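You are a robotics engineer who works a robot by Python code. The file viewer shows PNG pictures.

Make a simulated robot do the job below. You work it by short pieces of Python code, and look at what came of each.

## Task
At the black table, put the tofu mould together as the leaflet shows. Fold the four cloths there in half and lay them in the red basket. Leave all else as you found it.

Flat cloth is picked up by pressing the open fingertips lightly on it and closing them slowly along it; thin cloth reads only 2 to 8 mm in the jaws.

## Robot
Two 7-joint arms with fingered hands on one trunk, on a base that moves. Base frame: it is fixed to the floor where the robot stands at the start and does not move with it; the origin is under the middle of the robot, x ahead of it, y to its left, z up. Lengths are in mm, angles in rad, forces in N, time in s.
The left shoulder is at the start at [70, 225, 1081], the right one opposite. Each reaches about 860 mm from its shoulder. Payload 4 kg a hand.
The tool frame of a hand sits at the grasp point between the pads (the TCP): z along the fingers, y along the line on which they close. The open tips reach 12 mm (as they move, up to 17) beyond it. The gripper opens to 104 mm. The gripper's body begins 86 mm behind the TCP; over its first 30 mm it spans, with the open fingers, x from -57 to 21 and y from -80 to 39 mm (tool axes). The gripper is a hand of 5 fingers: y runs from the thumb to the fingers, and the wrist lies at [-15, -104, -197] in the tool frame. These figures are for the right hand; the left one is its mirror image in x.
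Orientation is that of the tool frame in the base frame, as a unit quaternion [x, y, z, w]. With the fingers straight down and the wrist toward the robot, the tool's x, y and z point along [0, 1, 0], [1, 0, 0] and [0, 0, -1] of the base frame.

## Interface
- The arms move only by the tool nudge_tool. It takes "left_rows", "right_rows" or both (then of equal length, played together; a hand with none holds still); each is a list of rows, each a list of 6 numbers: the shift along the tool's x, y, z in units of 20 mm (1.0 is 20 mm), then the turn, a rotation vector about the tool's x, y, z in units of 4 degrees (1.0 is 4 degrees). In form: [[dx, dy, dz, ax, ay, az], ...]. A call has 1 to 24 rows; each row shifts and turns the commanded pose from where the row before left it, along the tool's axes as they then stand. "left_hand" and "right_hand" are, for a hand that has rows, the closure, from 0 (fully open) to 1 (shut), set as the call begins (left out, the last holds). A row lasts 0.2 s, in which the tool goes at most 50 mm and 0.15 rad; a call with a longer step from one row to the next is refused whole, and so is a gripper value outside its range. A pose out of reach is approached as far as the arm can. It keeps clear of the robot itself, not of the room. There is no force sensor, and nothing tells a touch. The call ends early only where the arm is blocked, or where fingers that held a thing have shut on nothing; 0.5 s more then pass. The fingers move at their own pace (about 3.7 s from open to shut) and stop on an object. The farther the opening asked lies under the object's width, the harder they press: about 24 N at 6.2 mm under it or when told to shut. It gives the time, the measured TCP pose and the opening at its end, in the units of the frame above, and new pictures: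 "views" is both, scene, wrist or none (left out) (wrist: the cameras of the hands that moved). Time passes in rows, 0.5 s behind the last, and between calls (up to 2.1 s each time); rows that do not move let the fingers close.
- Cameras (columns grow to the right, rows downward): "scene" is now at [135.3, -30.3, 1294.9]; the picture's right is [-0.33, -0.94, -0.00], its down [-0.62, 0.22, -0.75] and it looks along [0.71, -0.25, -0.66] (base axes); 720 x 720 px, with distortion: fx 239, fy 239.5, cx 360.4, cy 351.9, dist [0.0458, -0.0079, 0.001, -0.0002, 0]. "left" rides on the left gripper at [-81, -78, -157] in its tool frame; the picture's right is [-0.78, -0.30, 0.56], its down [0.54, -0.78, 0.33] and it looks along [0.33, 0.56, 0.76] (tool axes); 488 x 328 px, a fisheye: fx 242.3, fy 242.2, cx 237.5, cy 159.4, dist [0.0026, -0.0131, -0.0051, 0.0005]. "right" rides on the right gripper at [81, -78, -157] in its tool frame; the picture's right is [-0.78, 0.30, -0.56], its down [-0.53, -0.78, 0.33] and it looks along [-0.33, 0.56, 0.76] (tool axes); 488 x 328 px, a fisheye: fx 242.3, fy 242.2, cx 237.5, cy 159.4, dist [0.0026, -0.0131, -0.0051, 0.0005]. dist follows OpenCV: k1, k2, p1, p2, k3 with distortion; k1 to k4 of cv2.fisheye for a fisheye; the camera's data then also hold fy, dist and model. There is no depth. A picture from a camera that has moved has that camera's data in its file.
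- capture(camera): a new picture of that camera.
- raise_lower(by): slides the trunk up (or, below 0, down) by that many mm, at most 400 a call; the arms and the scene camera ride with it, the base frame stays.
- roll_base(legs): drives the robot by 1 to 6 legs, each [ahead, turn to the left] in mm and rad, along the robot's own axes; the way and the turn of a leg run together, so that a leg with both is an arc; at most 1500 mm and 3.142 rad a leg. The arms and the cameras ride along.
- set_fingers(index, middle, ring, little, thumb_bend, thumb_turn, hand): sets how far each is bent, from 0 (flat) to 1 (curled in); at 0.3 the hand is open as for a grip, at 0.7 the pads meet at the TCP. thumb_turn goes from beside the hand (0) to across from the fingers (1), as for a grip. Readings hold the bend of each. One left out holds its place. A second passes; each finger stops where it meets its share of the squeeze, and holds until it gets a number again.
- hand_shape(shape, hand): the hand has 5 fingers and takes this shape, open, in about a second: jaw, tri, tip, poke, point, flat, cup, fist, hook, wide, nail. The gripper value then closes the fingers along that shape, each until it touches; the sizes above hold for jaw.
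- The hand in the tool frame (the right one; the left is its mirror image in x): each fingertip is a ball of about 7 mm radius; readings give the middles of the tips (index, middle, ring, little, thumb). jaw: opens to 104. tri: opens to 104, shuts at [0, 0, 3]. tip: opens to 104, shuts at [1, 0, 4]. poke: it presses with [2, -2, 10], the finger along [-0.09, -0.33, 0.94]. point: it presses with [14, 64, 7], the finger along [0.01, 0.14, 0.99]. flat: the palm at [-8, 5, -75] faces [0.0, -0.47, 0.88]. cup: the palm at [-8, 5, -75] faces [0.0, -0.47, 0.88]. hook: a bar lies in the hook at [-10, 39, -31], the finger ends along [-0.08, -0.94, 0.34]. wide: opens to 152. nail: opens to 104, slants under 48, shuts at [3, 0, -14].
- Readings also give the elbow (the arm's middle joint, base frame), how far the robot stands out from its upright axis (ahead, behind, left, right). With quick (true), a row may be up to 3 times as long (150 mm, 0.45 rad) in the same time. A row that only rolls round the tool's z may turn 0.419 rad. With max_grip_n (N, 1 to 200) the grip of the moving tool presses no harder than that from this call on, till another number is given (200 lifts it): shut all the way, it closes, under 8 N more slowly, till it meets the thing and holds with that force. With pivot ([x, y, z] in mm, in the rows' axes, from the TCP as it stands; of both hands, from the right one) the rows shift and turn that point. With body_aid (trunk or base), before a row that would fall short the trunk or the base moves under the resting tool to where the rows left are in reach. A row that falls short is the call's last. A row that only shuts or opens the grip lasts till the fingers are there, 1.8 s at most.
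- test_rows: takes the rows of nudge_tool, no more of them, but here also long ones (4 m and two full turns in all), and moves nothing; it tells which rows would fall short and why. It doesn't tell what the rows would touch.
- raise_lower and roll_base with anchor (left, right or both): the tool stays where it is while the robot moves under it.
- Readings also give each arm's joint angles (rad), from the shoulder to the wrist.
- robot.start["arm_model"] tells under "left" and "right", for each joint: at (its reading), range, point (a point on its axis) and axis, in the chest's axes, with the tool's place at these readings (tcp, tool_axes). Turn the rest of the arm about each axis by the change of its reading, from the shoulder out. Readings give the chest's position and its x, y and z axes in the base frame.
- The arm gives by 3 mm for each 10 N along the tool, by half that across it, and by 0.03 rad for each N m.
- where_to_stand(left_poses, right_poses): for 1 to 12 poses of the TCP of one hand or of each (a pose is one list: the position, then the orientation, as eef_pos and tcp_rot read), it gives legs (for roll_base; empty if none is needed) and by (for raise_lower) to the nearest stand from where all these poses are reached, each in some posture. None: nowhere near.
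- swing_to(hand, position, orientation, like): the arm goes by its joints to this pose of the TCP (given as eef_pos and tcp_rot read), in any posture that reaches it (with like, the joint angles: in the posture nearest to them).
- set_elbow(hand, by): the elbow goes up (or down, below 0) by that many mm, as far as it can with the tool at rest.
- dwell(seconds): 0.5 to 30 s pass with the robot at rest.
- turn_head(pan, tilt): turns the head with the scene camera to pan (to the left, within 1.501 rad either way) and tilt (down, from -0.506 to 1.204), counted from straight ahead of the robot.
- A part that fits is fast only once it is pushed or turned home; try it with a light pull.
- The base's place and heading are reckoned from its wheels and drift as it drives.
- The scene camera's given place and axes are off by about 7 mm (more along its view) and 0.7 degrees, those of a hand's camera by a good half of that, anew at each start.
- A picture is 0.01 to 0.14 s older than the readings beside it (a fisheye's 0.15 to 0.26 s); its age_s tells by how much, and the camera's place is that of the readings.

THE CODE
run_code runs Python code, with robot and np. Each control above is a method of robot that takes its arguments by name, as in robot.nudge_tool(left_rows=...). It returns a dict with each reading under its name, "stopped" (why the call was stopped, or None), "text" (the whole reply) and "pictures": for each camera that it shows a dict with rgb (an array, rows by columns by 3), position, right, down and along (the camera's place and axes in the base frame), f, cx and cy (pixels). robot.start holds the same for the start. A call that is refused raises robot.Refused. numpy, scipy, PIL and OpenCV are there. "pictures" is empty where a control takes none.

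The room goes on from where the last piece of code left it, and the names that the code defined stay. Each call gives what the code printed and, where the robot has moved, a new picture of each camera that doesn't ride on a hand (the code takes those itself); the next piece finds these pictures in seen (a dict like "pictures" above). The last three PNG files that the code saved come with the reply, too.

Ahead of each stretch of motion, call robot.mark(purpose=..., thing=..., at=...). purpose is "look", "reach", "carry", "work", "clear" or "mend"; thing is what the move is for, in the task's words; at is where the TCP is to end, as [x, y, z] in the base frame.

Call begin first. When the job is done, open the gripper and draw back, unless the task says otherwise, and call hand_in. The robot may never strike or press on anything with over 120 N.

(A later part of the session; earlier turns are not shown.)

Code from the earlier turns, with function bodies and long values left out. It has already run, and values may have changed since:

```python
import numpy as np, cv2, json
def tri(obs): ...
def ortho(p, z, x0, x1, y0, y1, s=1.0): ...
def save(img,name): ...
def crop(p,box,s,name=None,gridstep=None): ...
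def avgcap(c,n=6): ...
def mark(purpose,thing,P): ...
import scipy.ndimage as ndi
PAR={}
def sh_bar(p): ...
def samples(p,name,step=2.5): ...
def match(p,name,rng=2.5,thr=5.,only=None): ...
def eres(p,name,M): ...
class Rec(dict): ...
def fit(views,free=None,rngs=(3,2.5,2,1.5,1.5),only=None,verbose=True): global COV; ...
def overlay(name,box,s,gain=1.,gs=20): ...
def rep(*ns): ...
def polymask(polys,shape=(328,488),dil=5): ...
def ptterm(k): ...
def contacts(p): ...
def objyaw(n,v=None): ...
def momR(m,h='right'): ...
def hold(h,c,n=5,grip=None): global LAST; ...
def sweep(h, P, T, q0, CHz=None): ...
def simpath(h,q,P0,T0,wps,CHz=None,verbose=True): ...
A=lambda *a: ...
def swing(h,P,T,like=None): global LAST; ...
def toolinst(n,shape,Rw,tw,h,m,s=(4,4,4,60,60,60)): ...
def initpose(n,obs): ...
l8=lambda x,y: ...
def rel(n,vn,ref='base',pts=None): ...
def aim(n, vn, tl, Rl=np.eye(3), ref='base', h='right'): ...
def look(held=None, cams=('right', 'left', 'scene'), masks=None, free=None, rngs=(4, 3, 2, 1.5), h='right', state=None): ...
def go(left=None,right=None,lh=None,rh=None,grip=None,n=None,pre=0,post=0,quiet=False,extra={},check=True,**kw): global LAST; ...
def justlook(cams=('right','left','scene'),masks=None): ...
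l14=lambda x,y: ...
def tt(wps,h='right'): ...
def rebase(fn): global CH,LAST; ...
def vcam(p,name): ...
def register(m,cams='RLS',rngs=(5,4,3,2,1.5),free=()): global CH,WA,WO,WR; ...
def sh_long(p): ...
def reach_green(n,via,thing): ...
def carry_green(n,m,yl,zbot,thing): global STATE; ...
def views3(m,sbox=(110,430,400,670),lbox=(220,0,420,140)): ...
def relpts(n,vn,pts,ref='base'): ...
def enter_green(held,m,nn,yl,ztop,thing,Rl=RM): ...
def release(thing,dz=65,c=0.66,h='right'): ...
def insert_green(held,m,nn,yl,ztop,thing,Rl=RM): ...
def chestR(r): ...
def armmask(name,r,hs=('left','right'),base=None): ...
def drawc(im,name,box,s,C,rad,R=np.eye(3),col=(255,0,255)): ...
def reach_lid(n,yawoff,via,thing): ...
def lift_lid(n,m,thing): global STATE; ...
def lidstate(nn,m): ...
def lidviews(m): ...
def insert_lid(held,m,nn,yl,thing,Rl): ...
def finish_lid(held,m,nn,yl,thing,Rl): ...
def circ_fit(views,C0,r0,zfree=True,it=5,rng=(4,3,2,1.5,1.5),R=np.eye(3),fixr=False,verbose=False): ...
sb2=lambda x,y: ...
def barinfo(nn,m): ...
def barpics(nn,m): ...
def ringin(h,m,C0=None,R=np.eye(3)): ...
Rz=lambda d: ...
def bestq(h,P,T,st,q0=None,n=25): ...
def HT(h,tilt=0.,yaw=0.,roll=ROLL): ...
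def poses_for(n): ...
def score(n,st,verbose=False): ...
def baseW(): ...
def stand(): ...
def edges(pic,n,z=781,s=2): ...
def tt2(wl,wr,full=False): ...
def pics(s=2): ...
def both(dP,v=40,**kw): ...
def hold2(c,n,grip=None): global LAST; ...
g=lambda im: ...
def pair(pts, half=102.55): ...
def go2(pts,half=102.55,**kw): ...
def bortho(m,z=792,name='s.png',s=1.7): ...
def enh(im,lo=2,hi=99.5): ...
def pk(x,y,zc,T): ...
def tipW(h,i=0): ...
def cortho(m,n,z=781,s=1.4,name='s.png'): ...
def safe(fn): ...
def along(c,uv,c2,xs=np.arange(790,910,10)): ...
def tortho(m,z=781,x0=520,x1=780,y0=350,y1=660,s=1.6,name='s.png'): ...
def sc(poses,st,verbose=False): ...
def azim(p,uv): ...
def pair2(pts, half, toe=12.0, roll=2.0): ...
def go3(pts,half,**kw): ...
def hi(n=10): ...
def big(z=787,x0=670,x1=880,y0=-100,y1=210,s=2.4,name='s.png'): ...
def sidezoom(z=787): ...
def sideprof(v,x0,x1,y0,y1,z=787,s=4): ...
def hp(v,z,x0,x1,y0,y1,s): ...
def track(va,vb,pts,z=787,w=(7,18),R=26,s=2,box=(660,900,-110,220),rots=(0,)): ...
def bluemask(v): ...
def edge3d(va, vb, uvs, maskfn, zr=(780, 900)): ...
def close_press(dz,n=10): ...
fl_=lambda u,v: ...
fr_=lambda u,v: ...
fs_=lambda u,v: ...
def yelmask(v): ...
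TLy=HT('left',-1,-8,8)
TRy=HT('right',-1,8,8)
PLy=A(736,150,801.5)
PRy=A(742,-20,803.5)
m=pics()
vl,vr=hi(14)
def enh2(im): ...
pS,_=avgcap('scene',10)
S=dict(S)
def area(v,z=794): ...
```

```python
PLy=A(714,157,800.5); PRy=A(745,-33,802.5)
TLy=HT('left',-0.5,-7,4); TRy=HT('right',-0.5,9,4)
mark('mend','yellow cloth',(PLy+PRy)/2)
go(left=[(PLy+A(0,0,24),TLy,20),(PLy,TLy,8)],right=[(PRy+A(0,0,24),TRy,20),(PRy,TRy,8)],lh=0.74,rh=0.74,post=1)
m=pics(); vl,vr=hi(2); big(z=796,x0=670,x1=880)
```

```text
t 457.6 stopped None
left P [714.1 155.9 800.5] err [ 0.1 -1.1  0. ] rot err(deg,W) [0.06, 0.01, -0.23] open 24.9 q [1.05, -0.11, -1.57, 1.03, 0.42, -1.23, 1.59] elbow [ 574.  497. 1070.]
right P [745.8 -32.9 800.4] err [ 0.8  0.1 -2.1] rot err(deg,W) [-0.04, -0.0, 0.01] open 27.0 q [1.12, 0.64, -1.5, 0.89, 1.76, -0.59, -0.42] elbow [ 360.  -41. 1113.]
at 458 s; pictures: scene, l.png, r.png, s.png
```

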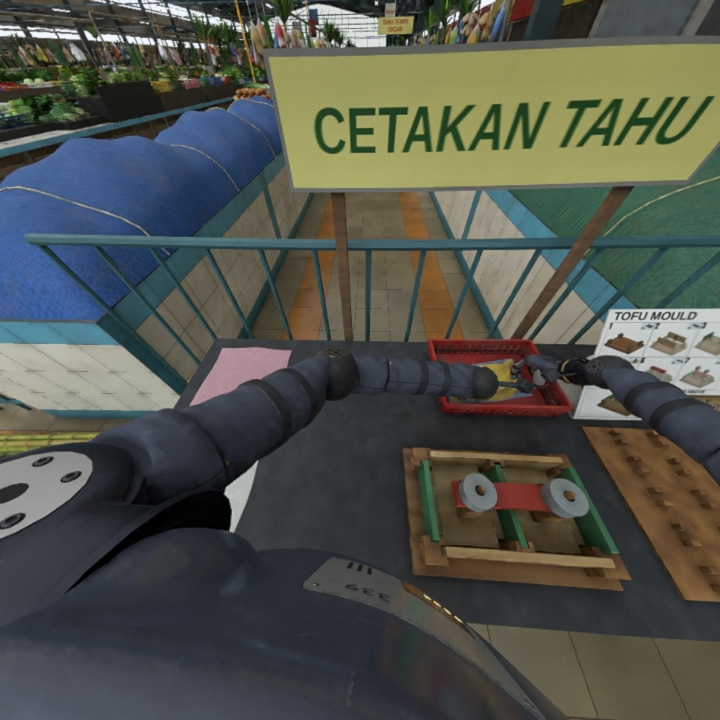

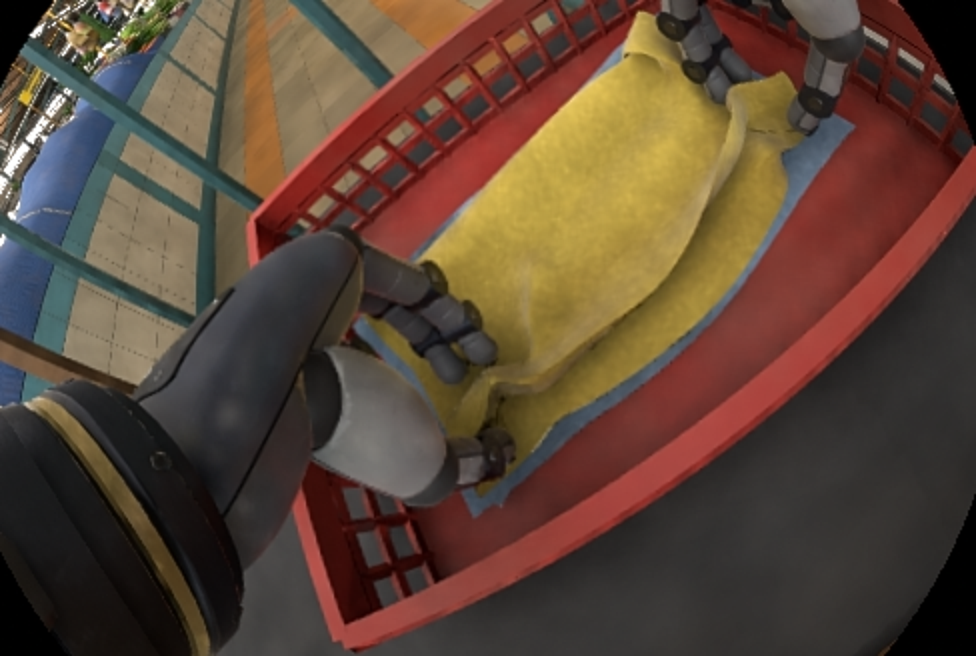

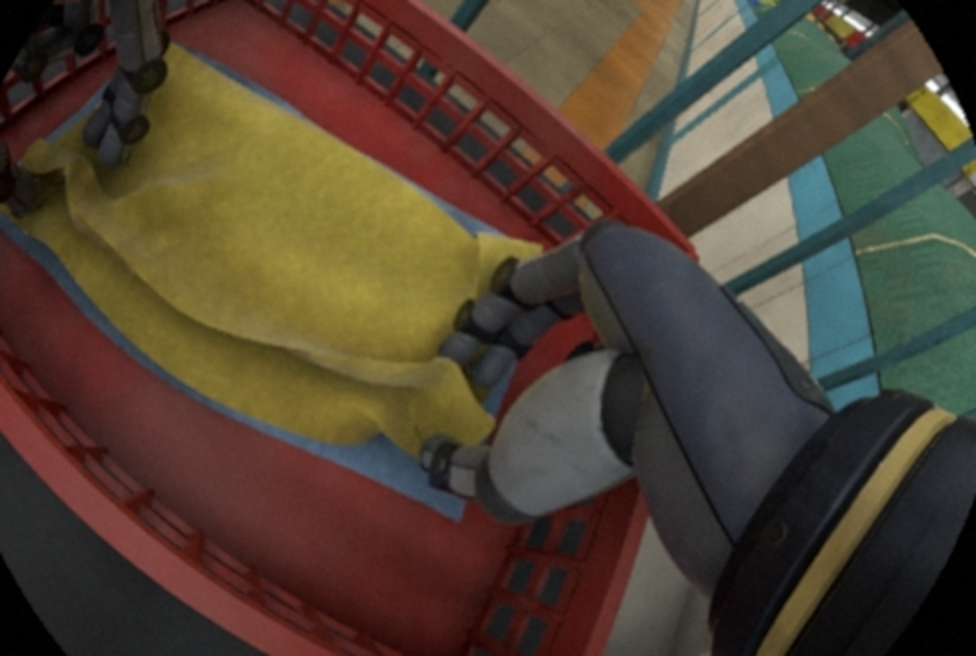

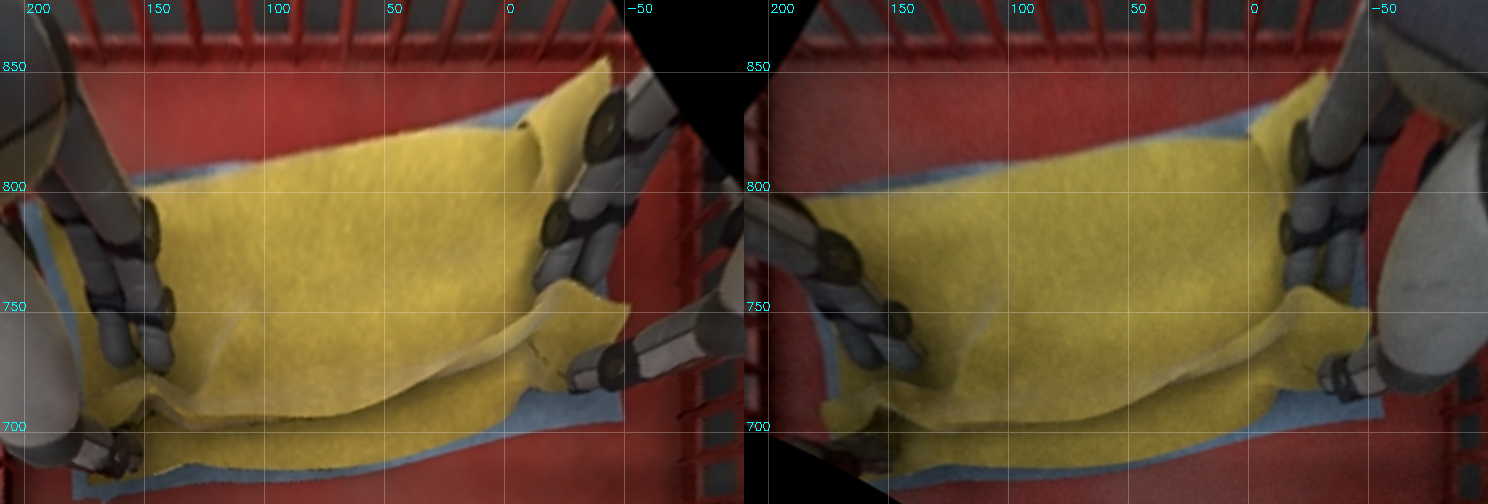

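```python
close_press(-0.5,6)
mark('mend','yellow cloth',A(775,62,870))
go(left=[(A(720,157,825),HT('left',-3,-6,5),12),(A(755,160,870),HT('left',-8,-3,6),18)],right=[(A(751,-33,827),HT('right',-3,9,5),12),(A(783,-34,872),HT('right',-8,9,6),18)],post=2)
m=pics(); vl,vr=hi(2); big(z=794,x0=670,x1=880)
```

```text
t 460.5 stopped None
left P [714.2 156.4 800.3] err [ 0.2 -0.6  0.3] rot err(deg,W) [0.12, -0.08, -0.14] open 0.0 q [1.05, -0.11, -1.57, 1.02, 0.42, -1.23, 1.59] elbow [ 574.  497. 1069.]
right P [745.8 -32.7 800.4] err [ 0.8  0.3 -1.6] rot err(deg,W) [-0.12, -0.08, 0.0] open 0.0 q [1.12, 0.64, -1.5, 0.88, 1.76, -0.59, -0.42] elbow [ 361.  -40. 1113.]
[[-9.2, 3.2, 4.4], [8.3, 5.4, 3.7], [24.9, -5.2, -65.0], [36.6, -6.6, -69.9], [0.8, -8.4, 3.1]] [[8.3, 1.9, 3.8], [-7.9, 1.6, 4.9], [-24.8, -5.7, -65.8], [-36.8, -6.3, -70.5], [0.6, -8.8, 4.2]]
t 462.4 stopped None
left P [755.5 159.2 869.4] err [ 0.5 -0.8 -0.6] rot err(deg,W) [0.04, -0.03, -0.12] open 0.0 q [1.15, -0.06, -1.54, 1.13, 0.37, -1.32, 1.66] elbow [ 595.  507. 1097.]
right P [784.2 -33.6 870. ] err [ 1.2  0.4 -2. ] rot err(deg,W) [-0.15, 0.13, -0.07] open 0.0 q [1.19, 0.66, -1.42, 0.9, 1.83, -0.6, -0.48] elbow [ 365.  -45. 1131.]
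at 465 s; pictures: scene, l.png, r.png, s.png
```

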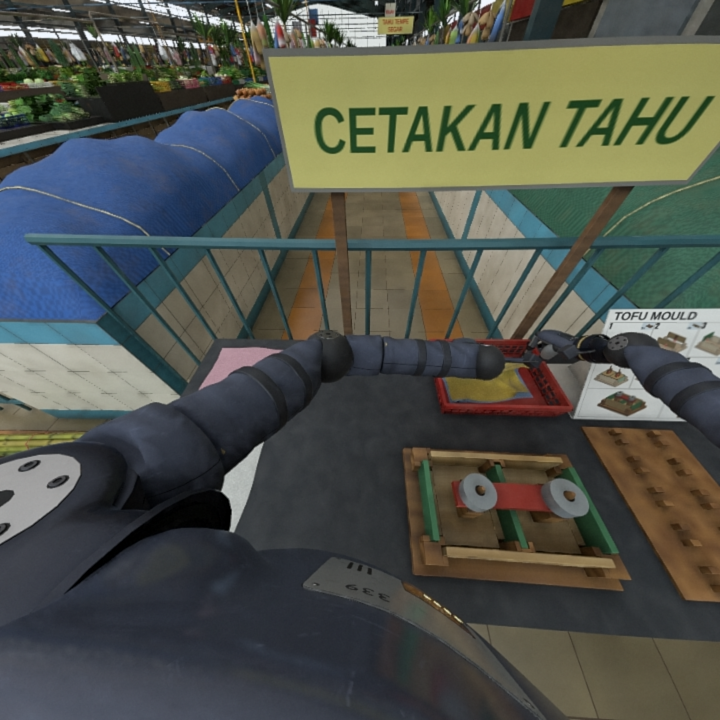

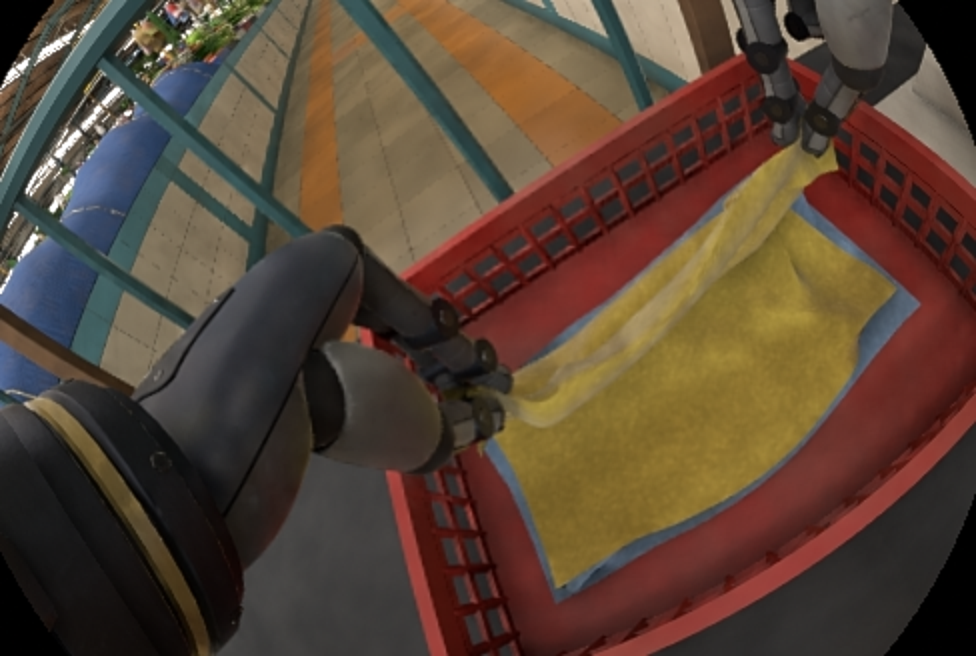

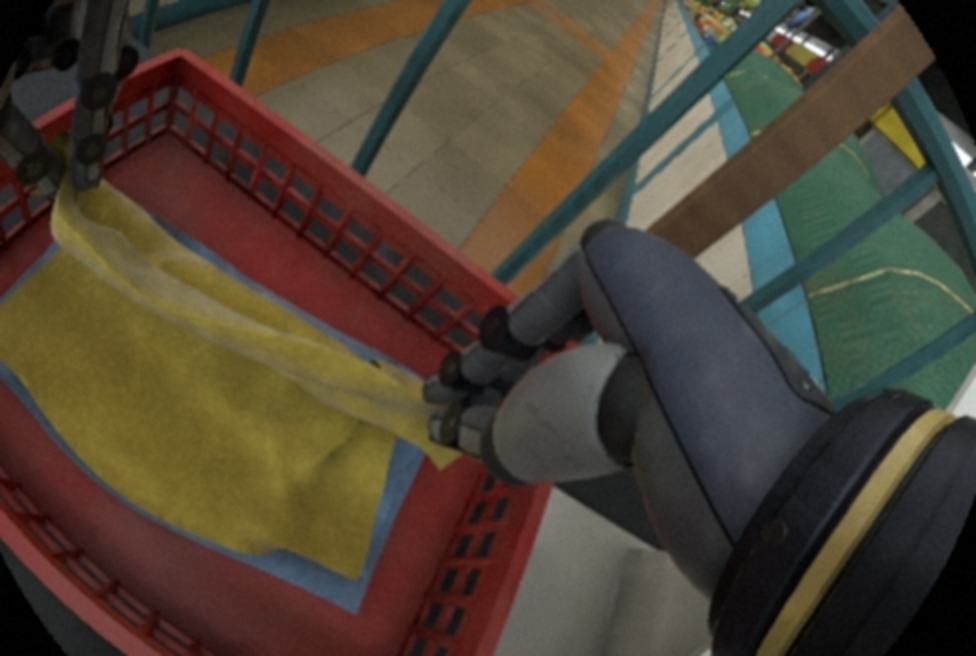

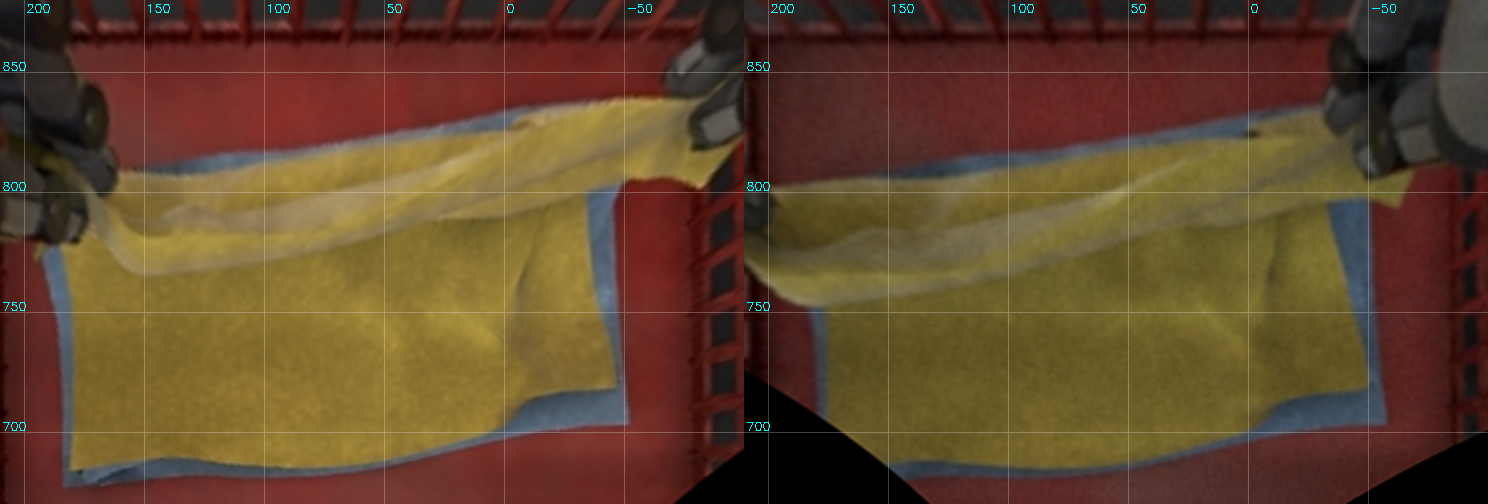

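```python
mark('mend','yellow cloth',A(695,64,1062))
wl,wr=pair2([(795,63,915,-15,7,18)],99,7,5)
for p,hf in (((765,63,972,-15,6,20),101),((720,64,1025,-14,4,20),103),((694,64,1062,-14,3,16),104)):
    a,b=pair2([p],hf,4,5); wl+=a; wr+=b
if tt2(wl,wr):
    go(left=wl,right=wr,post=3)
    m=pics(); vl,vr=hi(2); S=vcam(PAR,'S'+m); save(crop(S,(440,330,580,420),7),'s.png')
```

```text
14 every row is in reach
t 468.5 stopped None
left P [ 688.9  166.5 1061.2] err [ 0.3 -1.4 -0.8] rot err(deg,W) [0.02, 0.16, -0.05] open 0.0 q [1.54, -0.05, -1.56, 1.54, 0.66, -1.76, 1.81] elbow [ 624.  501. 1222.]
right P [ 700.4  -39.9 1059.5] err [ 0.9 -0.  -2.5] rot err(deg,W) [-0.07, -0.26, 0.0] open 0.0 q [1.48, 1.11, -1.48, 1.57, 1.62, -0.7, -0.0] elbow [ 246. -113. 1219.]
at 469 s; pictures: scene, l.png, r.png, s.png
```

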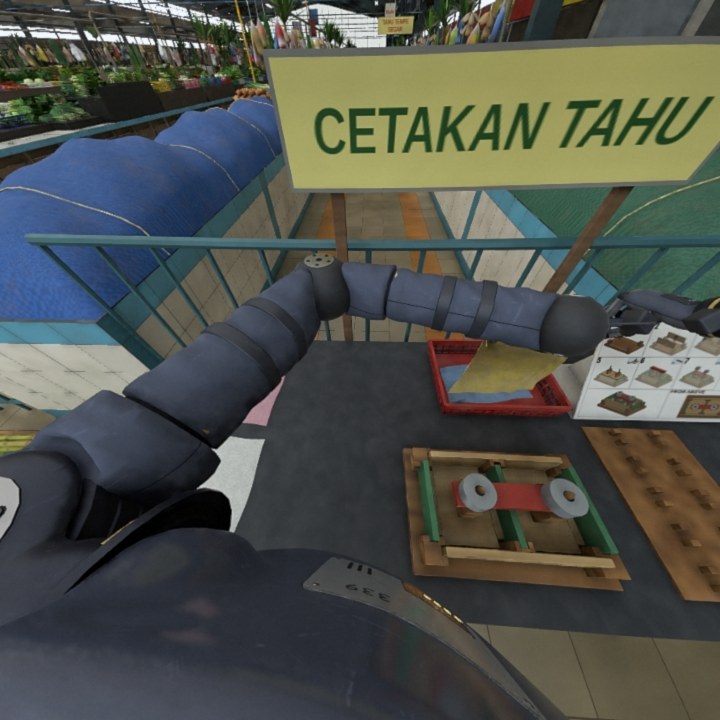

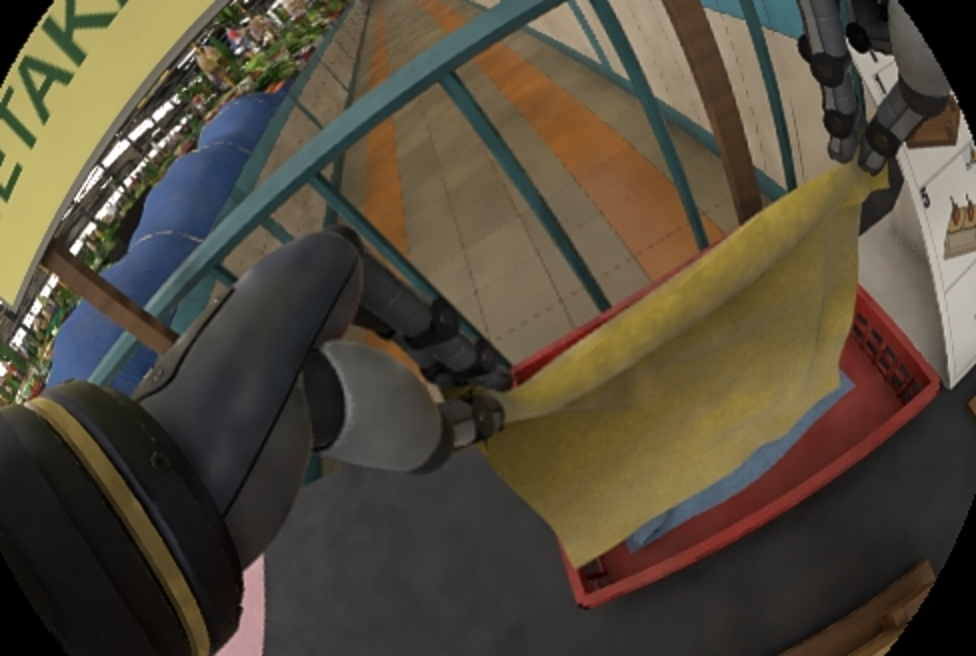

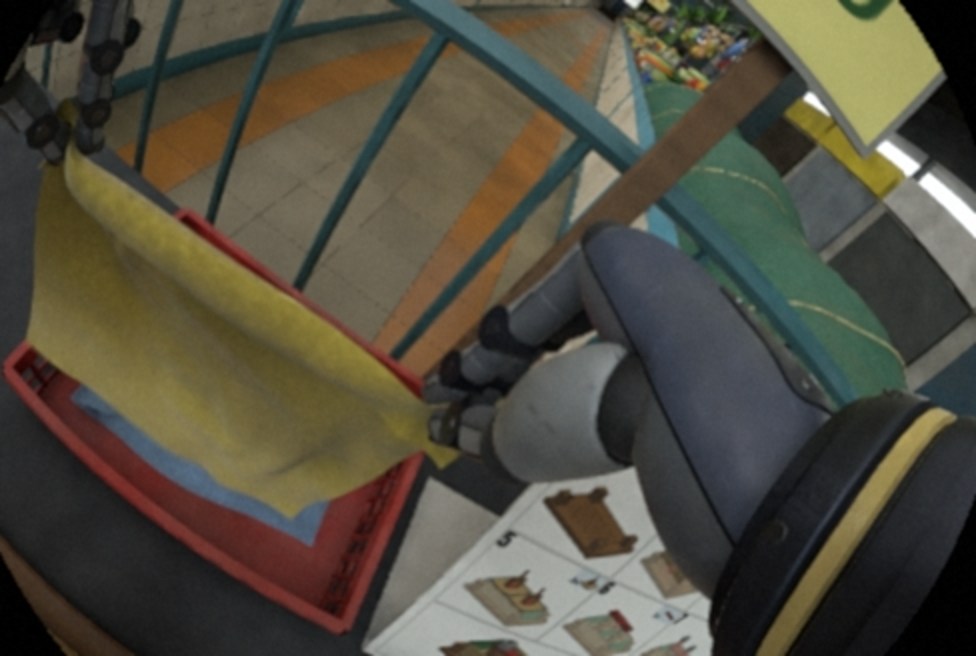

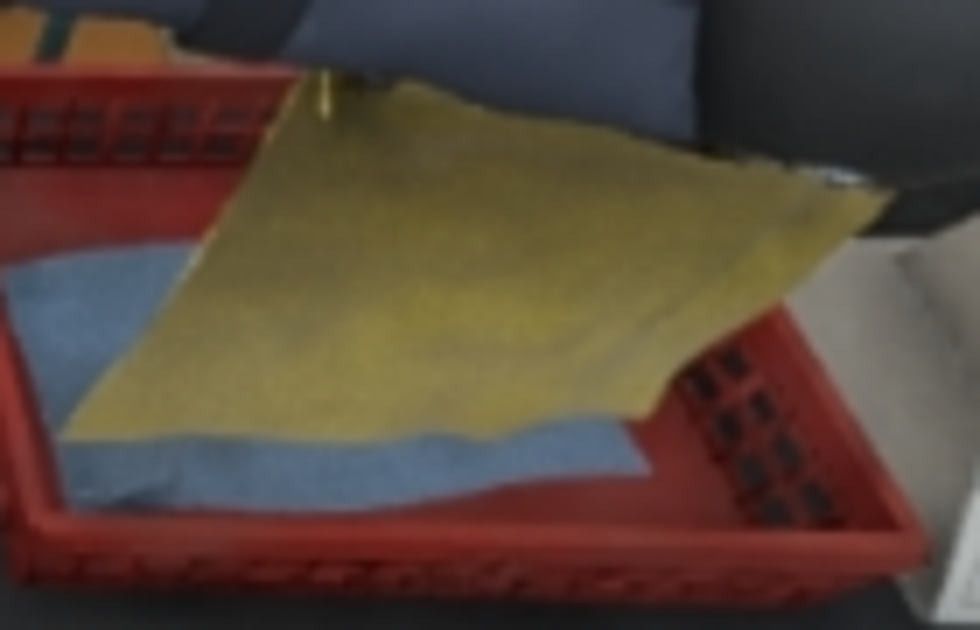

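```python
print(tri([(vl,(577/2,569/2)),(vr,(27/2,341/2)),(S,(440+60/7,330+436/7))]))
print(tri([(vl,(839/2,384/2)),(vr,(292/2,518/2)),(S,(440+650/7,330+418/7))]))
dS=yelmask(S); uvs=[]
for u in range(455,530,12):
    c_=dS[380:400,u]; k=np.nonzero((c_[:-1]>0)&(c_[1:]<=0))[0]
    if len(k): uvs.append((u,380+k[0]+c_[k[0]]/(c_[k[0]]-c_[k[0]+1])))
ym2=lambda v:(lambda im:im[...,1]-im[...,2]-14)(ndi.gaussian_filter(v['rgb'].astype(float),(0.6,0.6,0)))
for uv,o in zip(uvs,edge3d(S,vl,uvs,ym2,(790,880))): print(np.round(uv,1),o)
```

```text
(array([664.3, 211.6, 862.5]), [array([-0.3, -1.4]), array([-0.5, -0.3]), array([0.2, 0.7])])
(array([697.6, -28.7, 838.1]), [array([ 0.1, -0.9]), array([-0.7,  1. ]), array([-0.4, -0.3])])
[455.  392.3] [array([665., 196., 866.])]
[467.  391.4] [array([678., 157., 851.])]
[479. 392.] [array([684., 119., 840.])]
[491.  392.5] [array([688.,  83., 832.])]
[503.  391.1] [array([695.,  47., 830.])]
[515.  390.3] [array([694.,  18., 837.])]
[527.  388.9] [array([702., -18., 834.])]
at 469 s; pictures: none, as the robot has not moved
```

```python
mark('work','yellow cloth',A(770,64,900))
def lay(path,half,dzl,yc):
    wl=[];wr=[]
    for x,z,t,yw,toe,ro,v in path:
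        a,b=pair2([(x,yc,z,t,yw,v)],half,toe,ro); wl.append((a[0][0]+A(0,0,dzl/2),)+a[0][1:]); wr.append((b[0][0]-A(0,0,dzl/2),)+b[0][1:])
    return wl,wr
wl,wr=lay([(701,1024,-14,0,4,5,12),(705,1004,-14,0,4,5,8),(729,983,-16,1,4,5,12),(768,943,-19,2,5,5,18),(808,903,-22,3,6,4,18)],103,-24,65)
if tt2(wl,wr):
    go(left=wl,right=wr,post=2)
    m=pics(); vl,vr=hi(2); big(z=792,x0=660,x1=870)
```

```text
17 every row is in reach
t 473.5 stopped None
left P [802.5 167.4 890.5] err [-0.1 -0.5 -0.5] rot err(deg,W) [0.11, -0.06, -0.02] open 0.0 q [1.19, -0.06, -1.65, 1.09, 0.18, -1.31, 1.75] elbow [ 599.  505. 1106.]
right P [814.  -37.4 912.9] err [ 0.6  0.4 -2.1] rot err(deg,W) [0.02, -0.16, -0.02] open 0.0 q [1.12, 0.7, -1.27, 0.97, 1.91, -0.44, -0.66] elbow [ 348.  -52. 1119.]
at 473 s; pictures: scene, l.png, r.png, s.png
```

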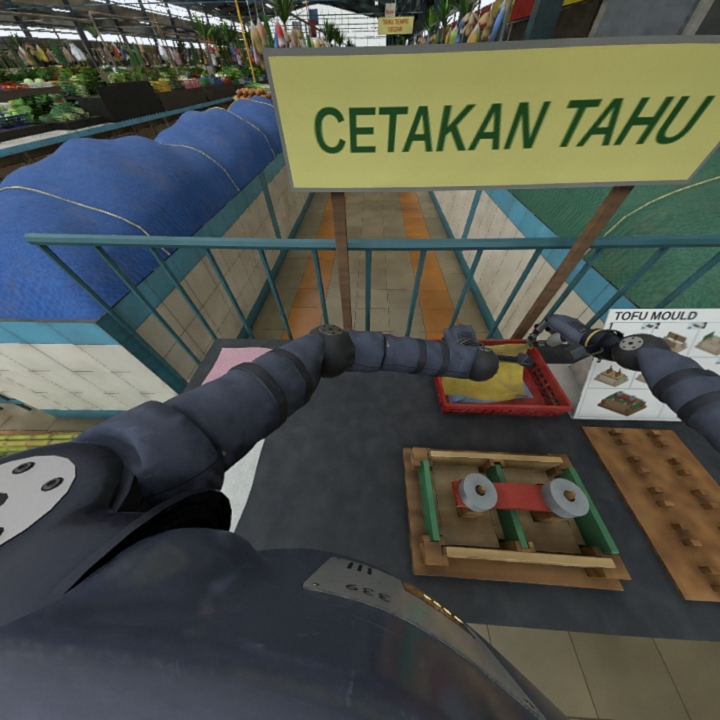

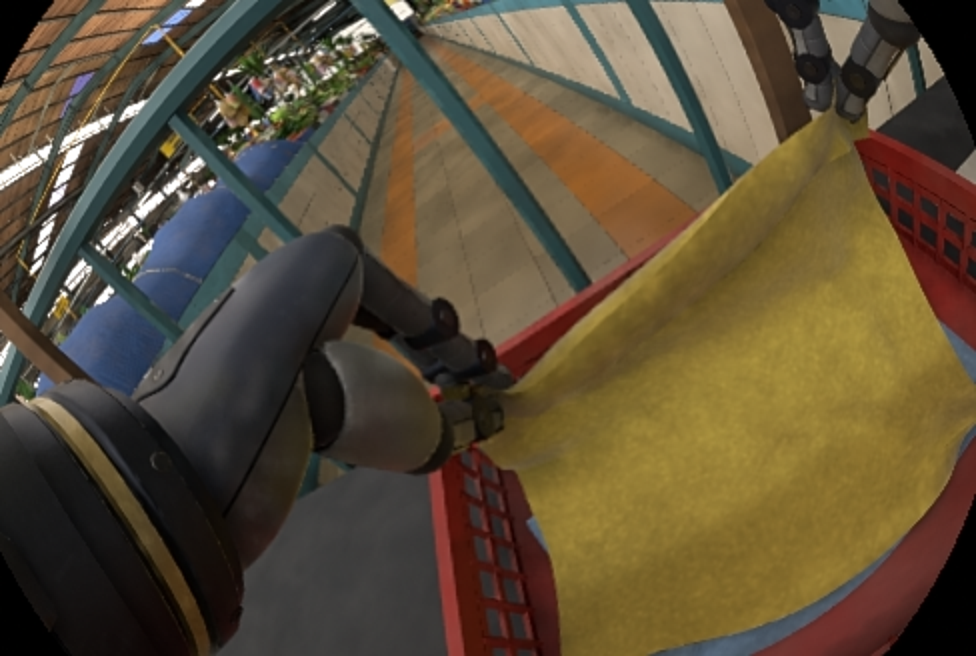

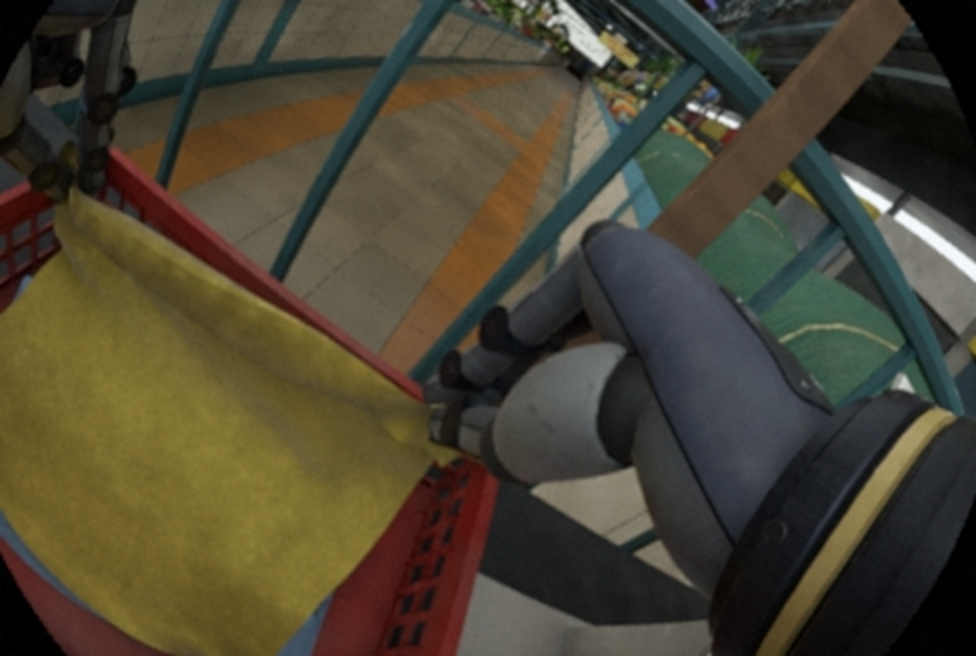

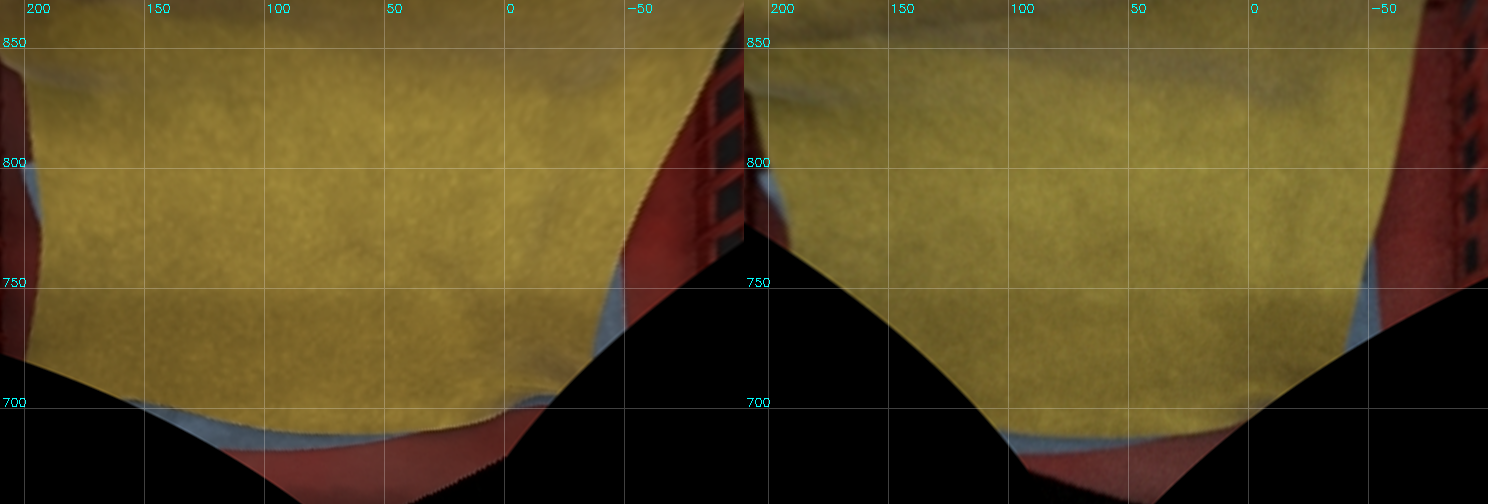

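```python
mark('work','yellow cloth',A(760,67,840))
wl,wr=lay([(846,866,-25,0,7,4,16)],103,-22,64)
a,b=lay([(815,858,-18,-1,9,3,14)],102,-12,66); wl+=a; wr+=b
a,b=lay([(780,848,-10,-2,11,2,14),(756,840,-5,-2,12,2,12)],101.5,0,68); wl+=a; wr+=b
if tt2(wl,wr):
    go(left=wl,right=wr,post=2)
    m=pics(); vl,vr=hi(4); big(z=794,x0=670,x1=880)
```

```text
12 every row is in reach
t 476.3 stopped None
left P [759.8 168.5 839.5] err [ 0.3 -0.9 -0.5] rot err(deg,W) [0.1, -0.01, -0.3] open 0.0 q [1.12, -0.02, -1.54, 1.09, 0.41, -1.18, 1.44] elbow [ 596.  520. 1087.]
right P [753.3 -34.1 837.9] err [ 0.9 -0.7 -2.1] rot err(deg,W) [-0.03, 0.02, 0.11] open 0.0 q [1.18, 0.72, -1.54, 1.02, 1.72, -0.52, -0.36] elbow [ 346.  -57. 1132.]
at 476 s; pictures: scene, l.png, r.png, s.png
```

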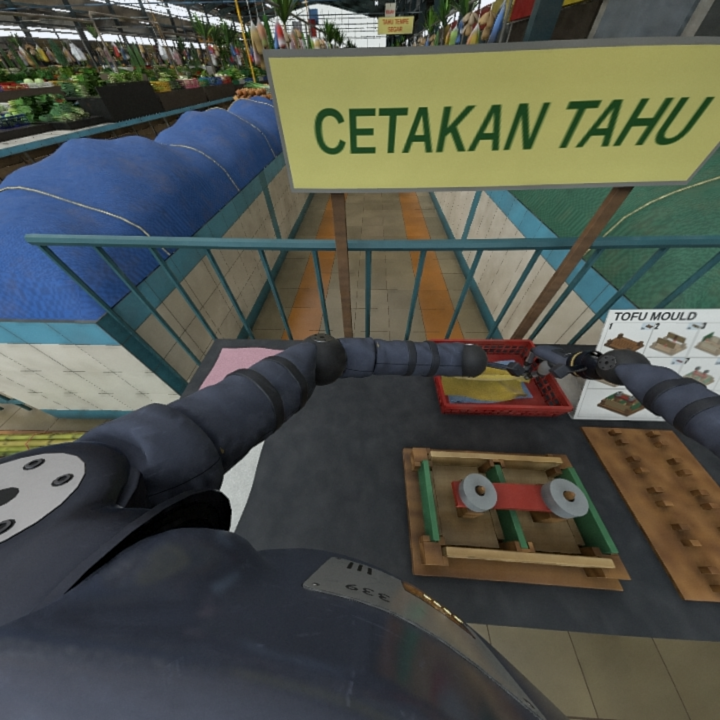

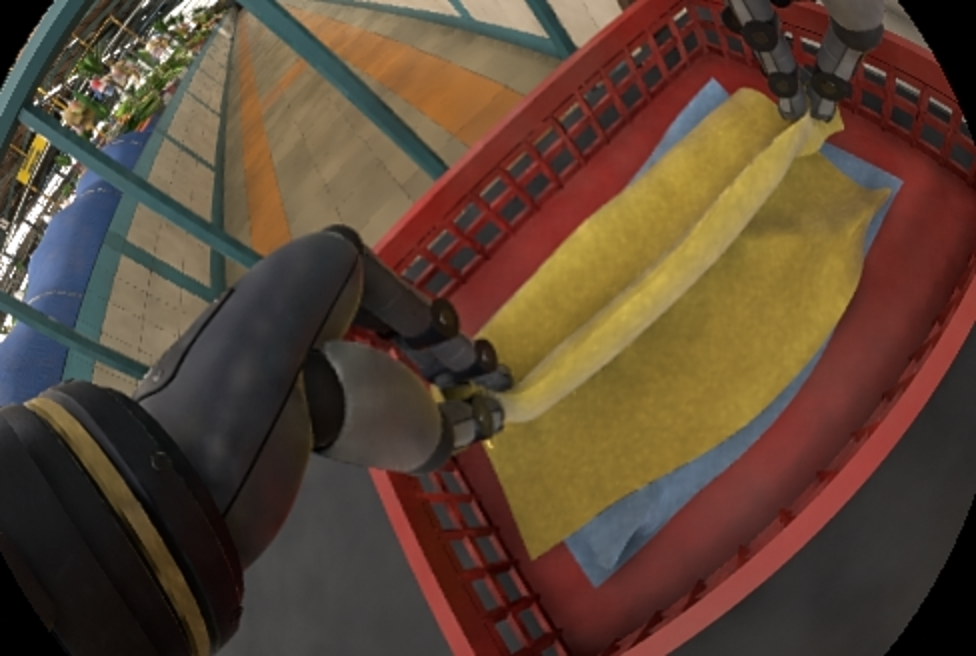

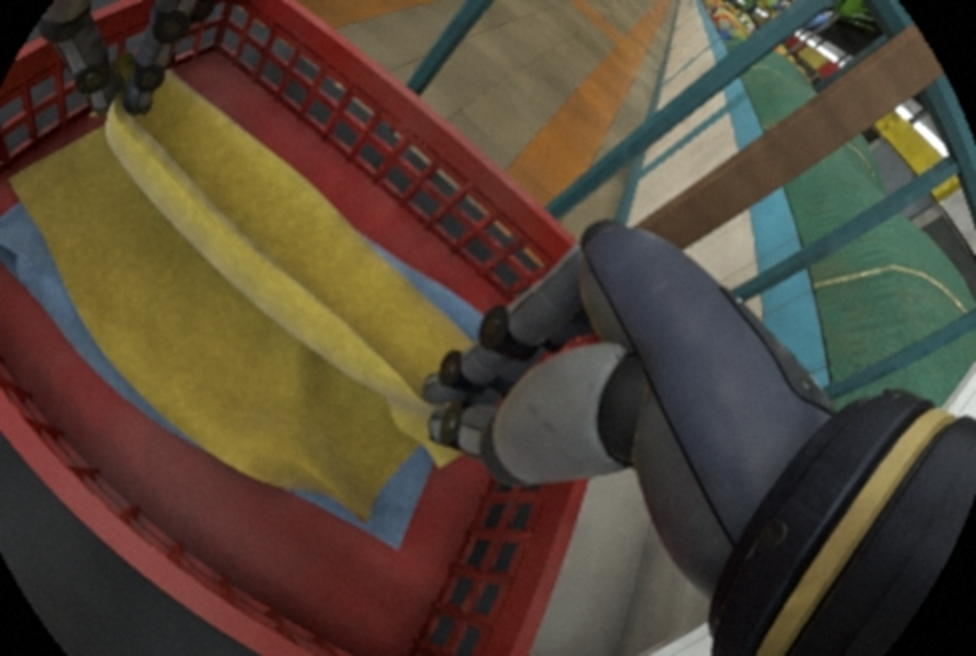

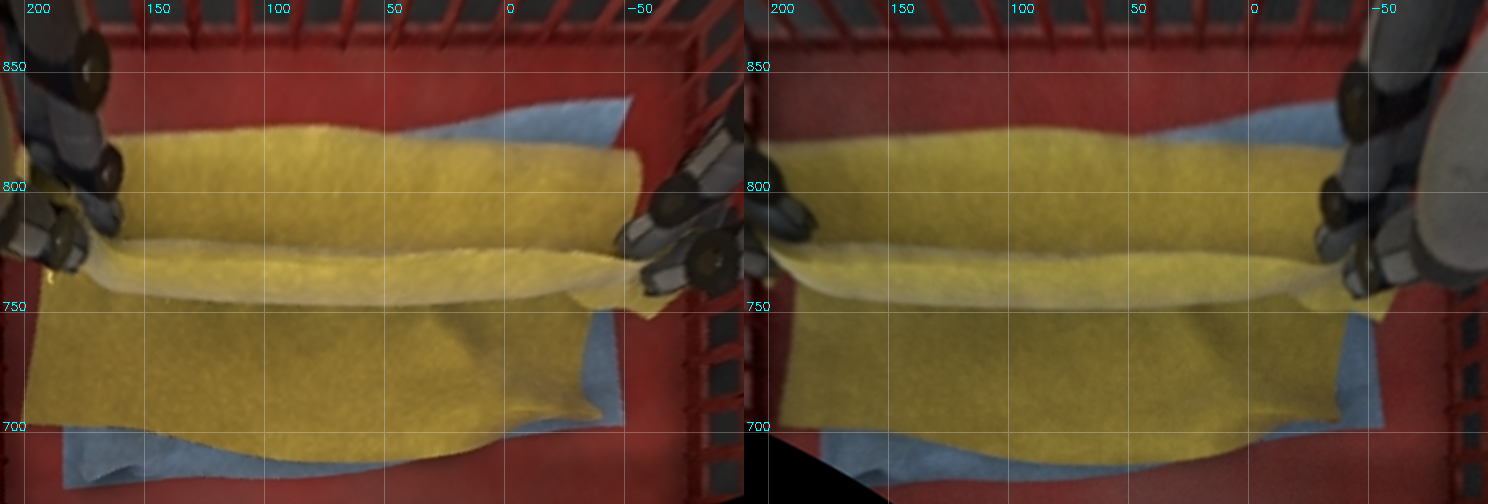

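```python
mark('work','yellow cloth',A(778,67,803))
TLy=HT('left',-1,-15,1); TRy=HT('right',-1,15,1)
wl=[(A(766,172,836),HT('left',-4,-15,1),6),(A(782,172,816),TLy,9),(A(785,172,803),TLy,6)]
wr=[(A(757,-38,838),HT('right',-4,14,1),6),(A(769,-38,818),TRy,9),(A(771,-38,805),TRy,6)]
if tt2(wl,wr):
    go(left=wl,right=wr,post=2)
    for h in ('left','right'): print(h,[tipW(h,i).round(1) for i in (0,1,4)])
    m=pics(); vl,vr=hi(4); big(z=796,x0=670,x1=880)
```

```text
8 every row is in reach
t 478.4 stopped None
left P [784.8 170.3 804.1] err [-0.2 -1.7  1.1] rot err(deg,W) [-0.19, 0.18, -0.12] open 0.0 q [1.09, -0.1, -1.51, 0.82, 0.5, -1.02, 1.28] elbow [ 582.  498. 1082.]
right P [772.  -37.7 803.3] err [ 1.   0.3 -1.7] rot err(deg,W) [-0.27, -0.28, 0.18] open 0.0 q [1.13, 0.52, -1.42, 0.66, 1.85, -0.66, -0.72] elbow [ 390.  -13. 1107.]
left [array([786.2, 160.6, 798.7]), array([792.5, 176.5, 799.8]), array([777.9, 172.5, 800.6])]
right [array([771.7, -29.2, 799.6]), array([775.7, -44.8, 798.3]), array([763.4, -39.4, 798.9])]
at 478 s; pictures: scene, l.png, r.png, s.png
```

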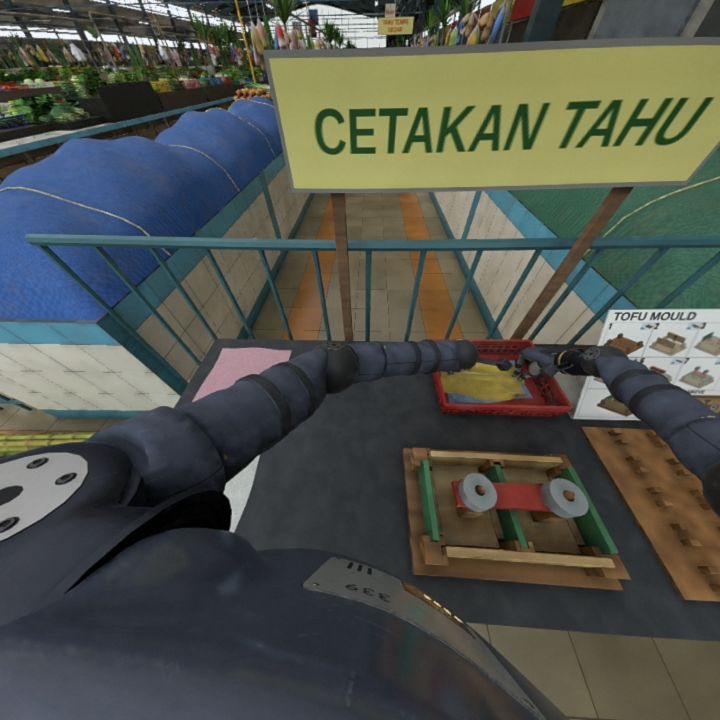

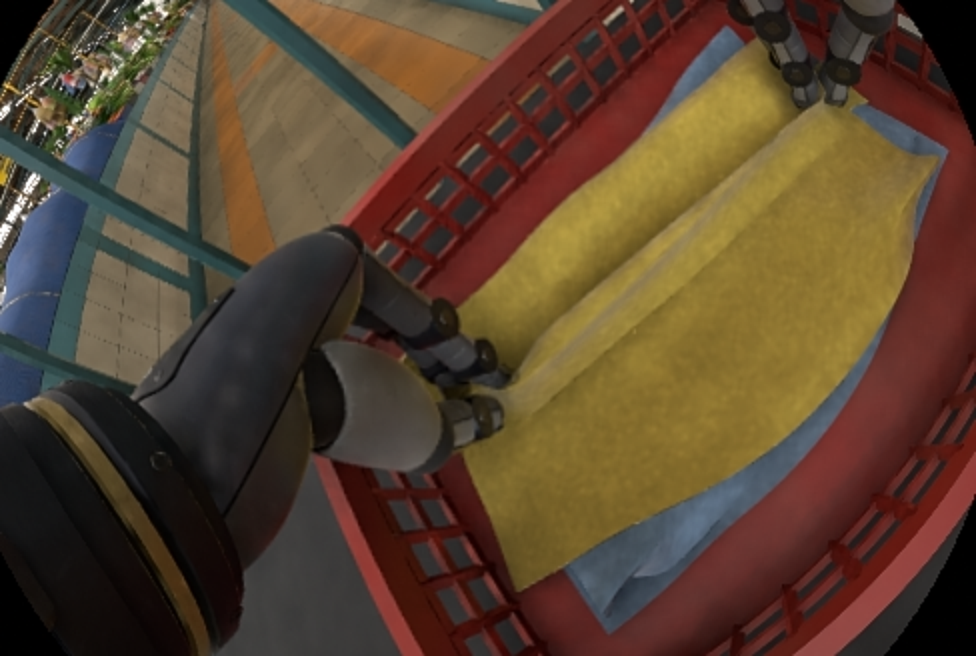

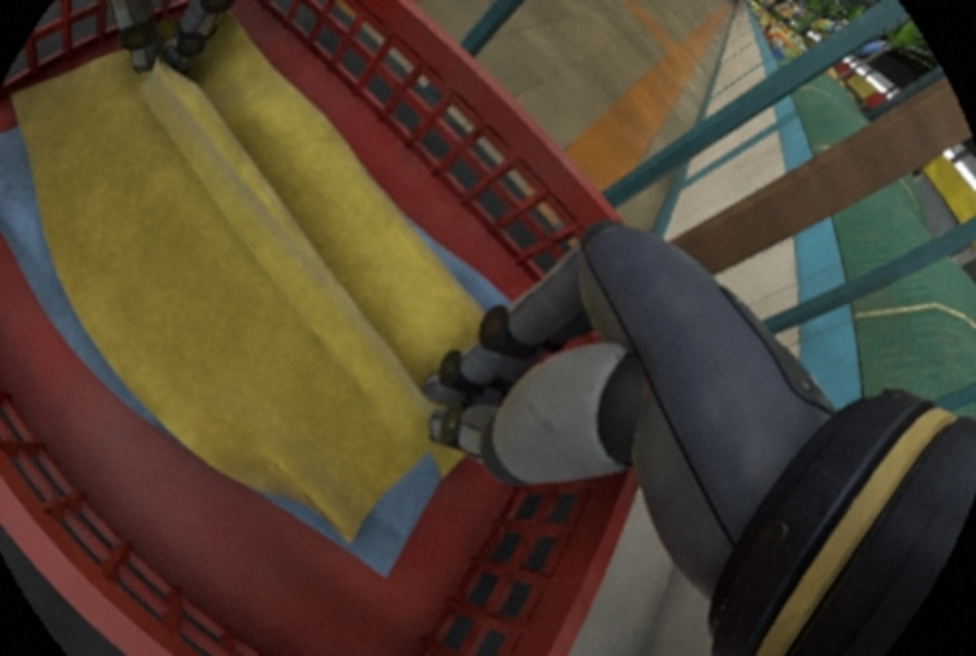

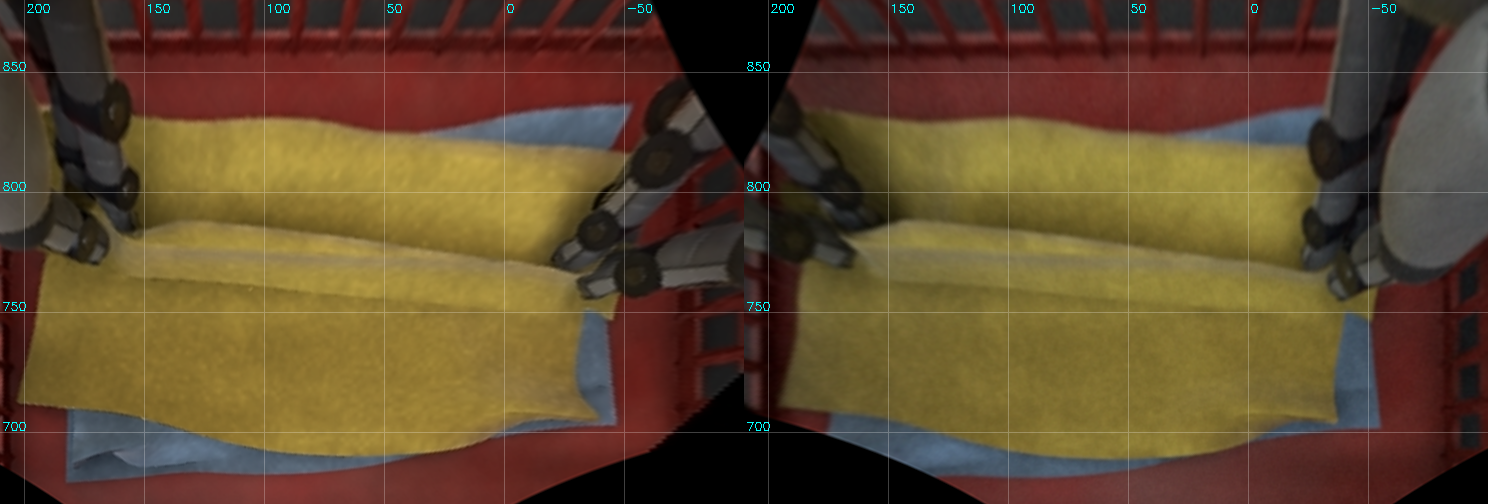

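```python
TLy=HT('left',-0.5,-14,1); TRy=HT('right',-0.5,11,1)
safe(lambda: go(left=[(A(770,174,801.3),TLy,2.8)],right=[(A(758,-38,802.8),TRy,2.6)],lh=0.70,rh=0.72,check=False,ease=False,post=1))
for h in ('left','right'): print(h,[tipW(h,i).round(1) for i in (0,1,4)])
m=pics(); vl,vr=hi(4); big(z=796,x0=670,x1=880)
```

```text
t 479.9 stopped None
left P [770.2 172.8 801.3] err [ 0.2 -1.2  0. ] rot err(deg,W) [-0.23, 0.02, 0.01] open 31.6 q [1.08, -0.08, -1.51, 0.89, 0.48, -1.08, 1.33] elbow [ 583.  504. 1077.]
right P [758.8 -38.4 801. ] err [ 0.8 -0.4 -1.8] rot err(deg,W) [-0.13, -0.24, 0.34] open 29.6 q [1.15, 0.6, -1.54, 0.81, 1.8, -0.58, -0.51] elbow [ 374.  -31. 1116.]
left [array([791.2, 158.5, 797.5]), array([794.1, 176.1, 797.4]), array([747. , 178.9, 798.3])]
right [array([778.1, -26.2, 796.8]), array([782.6, -43.6, 797. ]), array([735.8, -43.1, 797.4])]
at 480 s; pictures: scene, l.png, r.png, s.png
```

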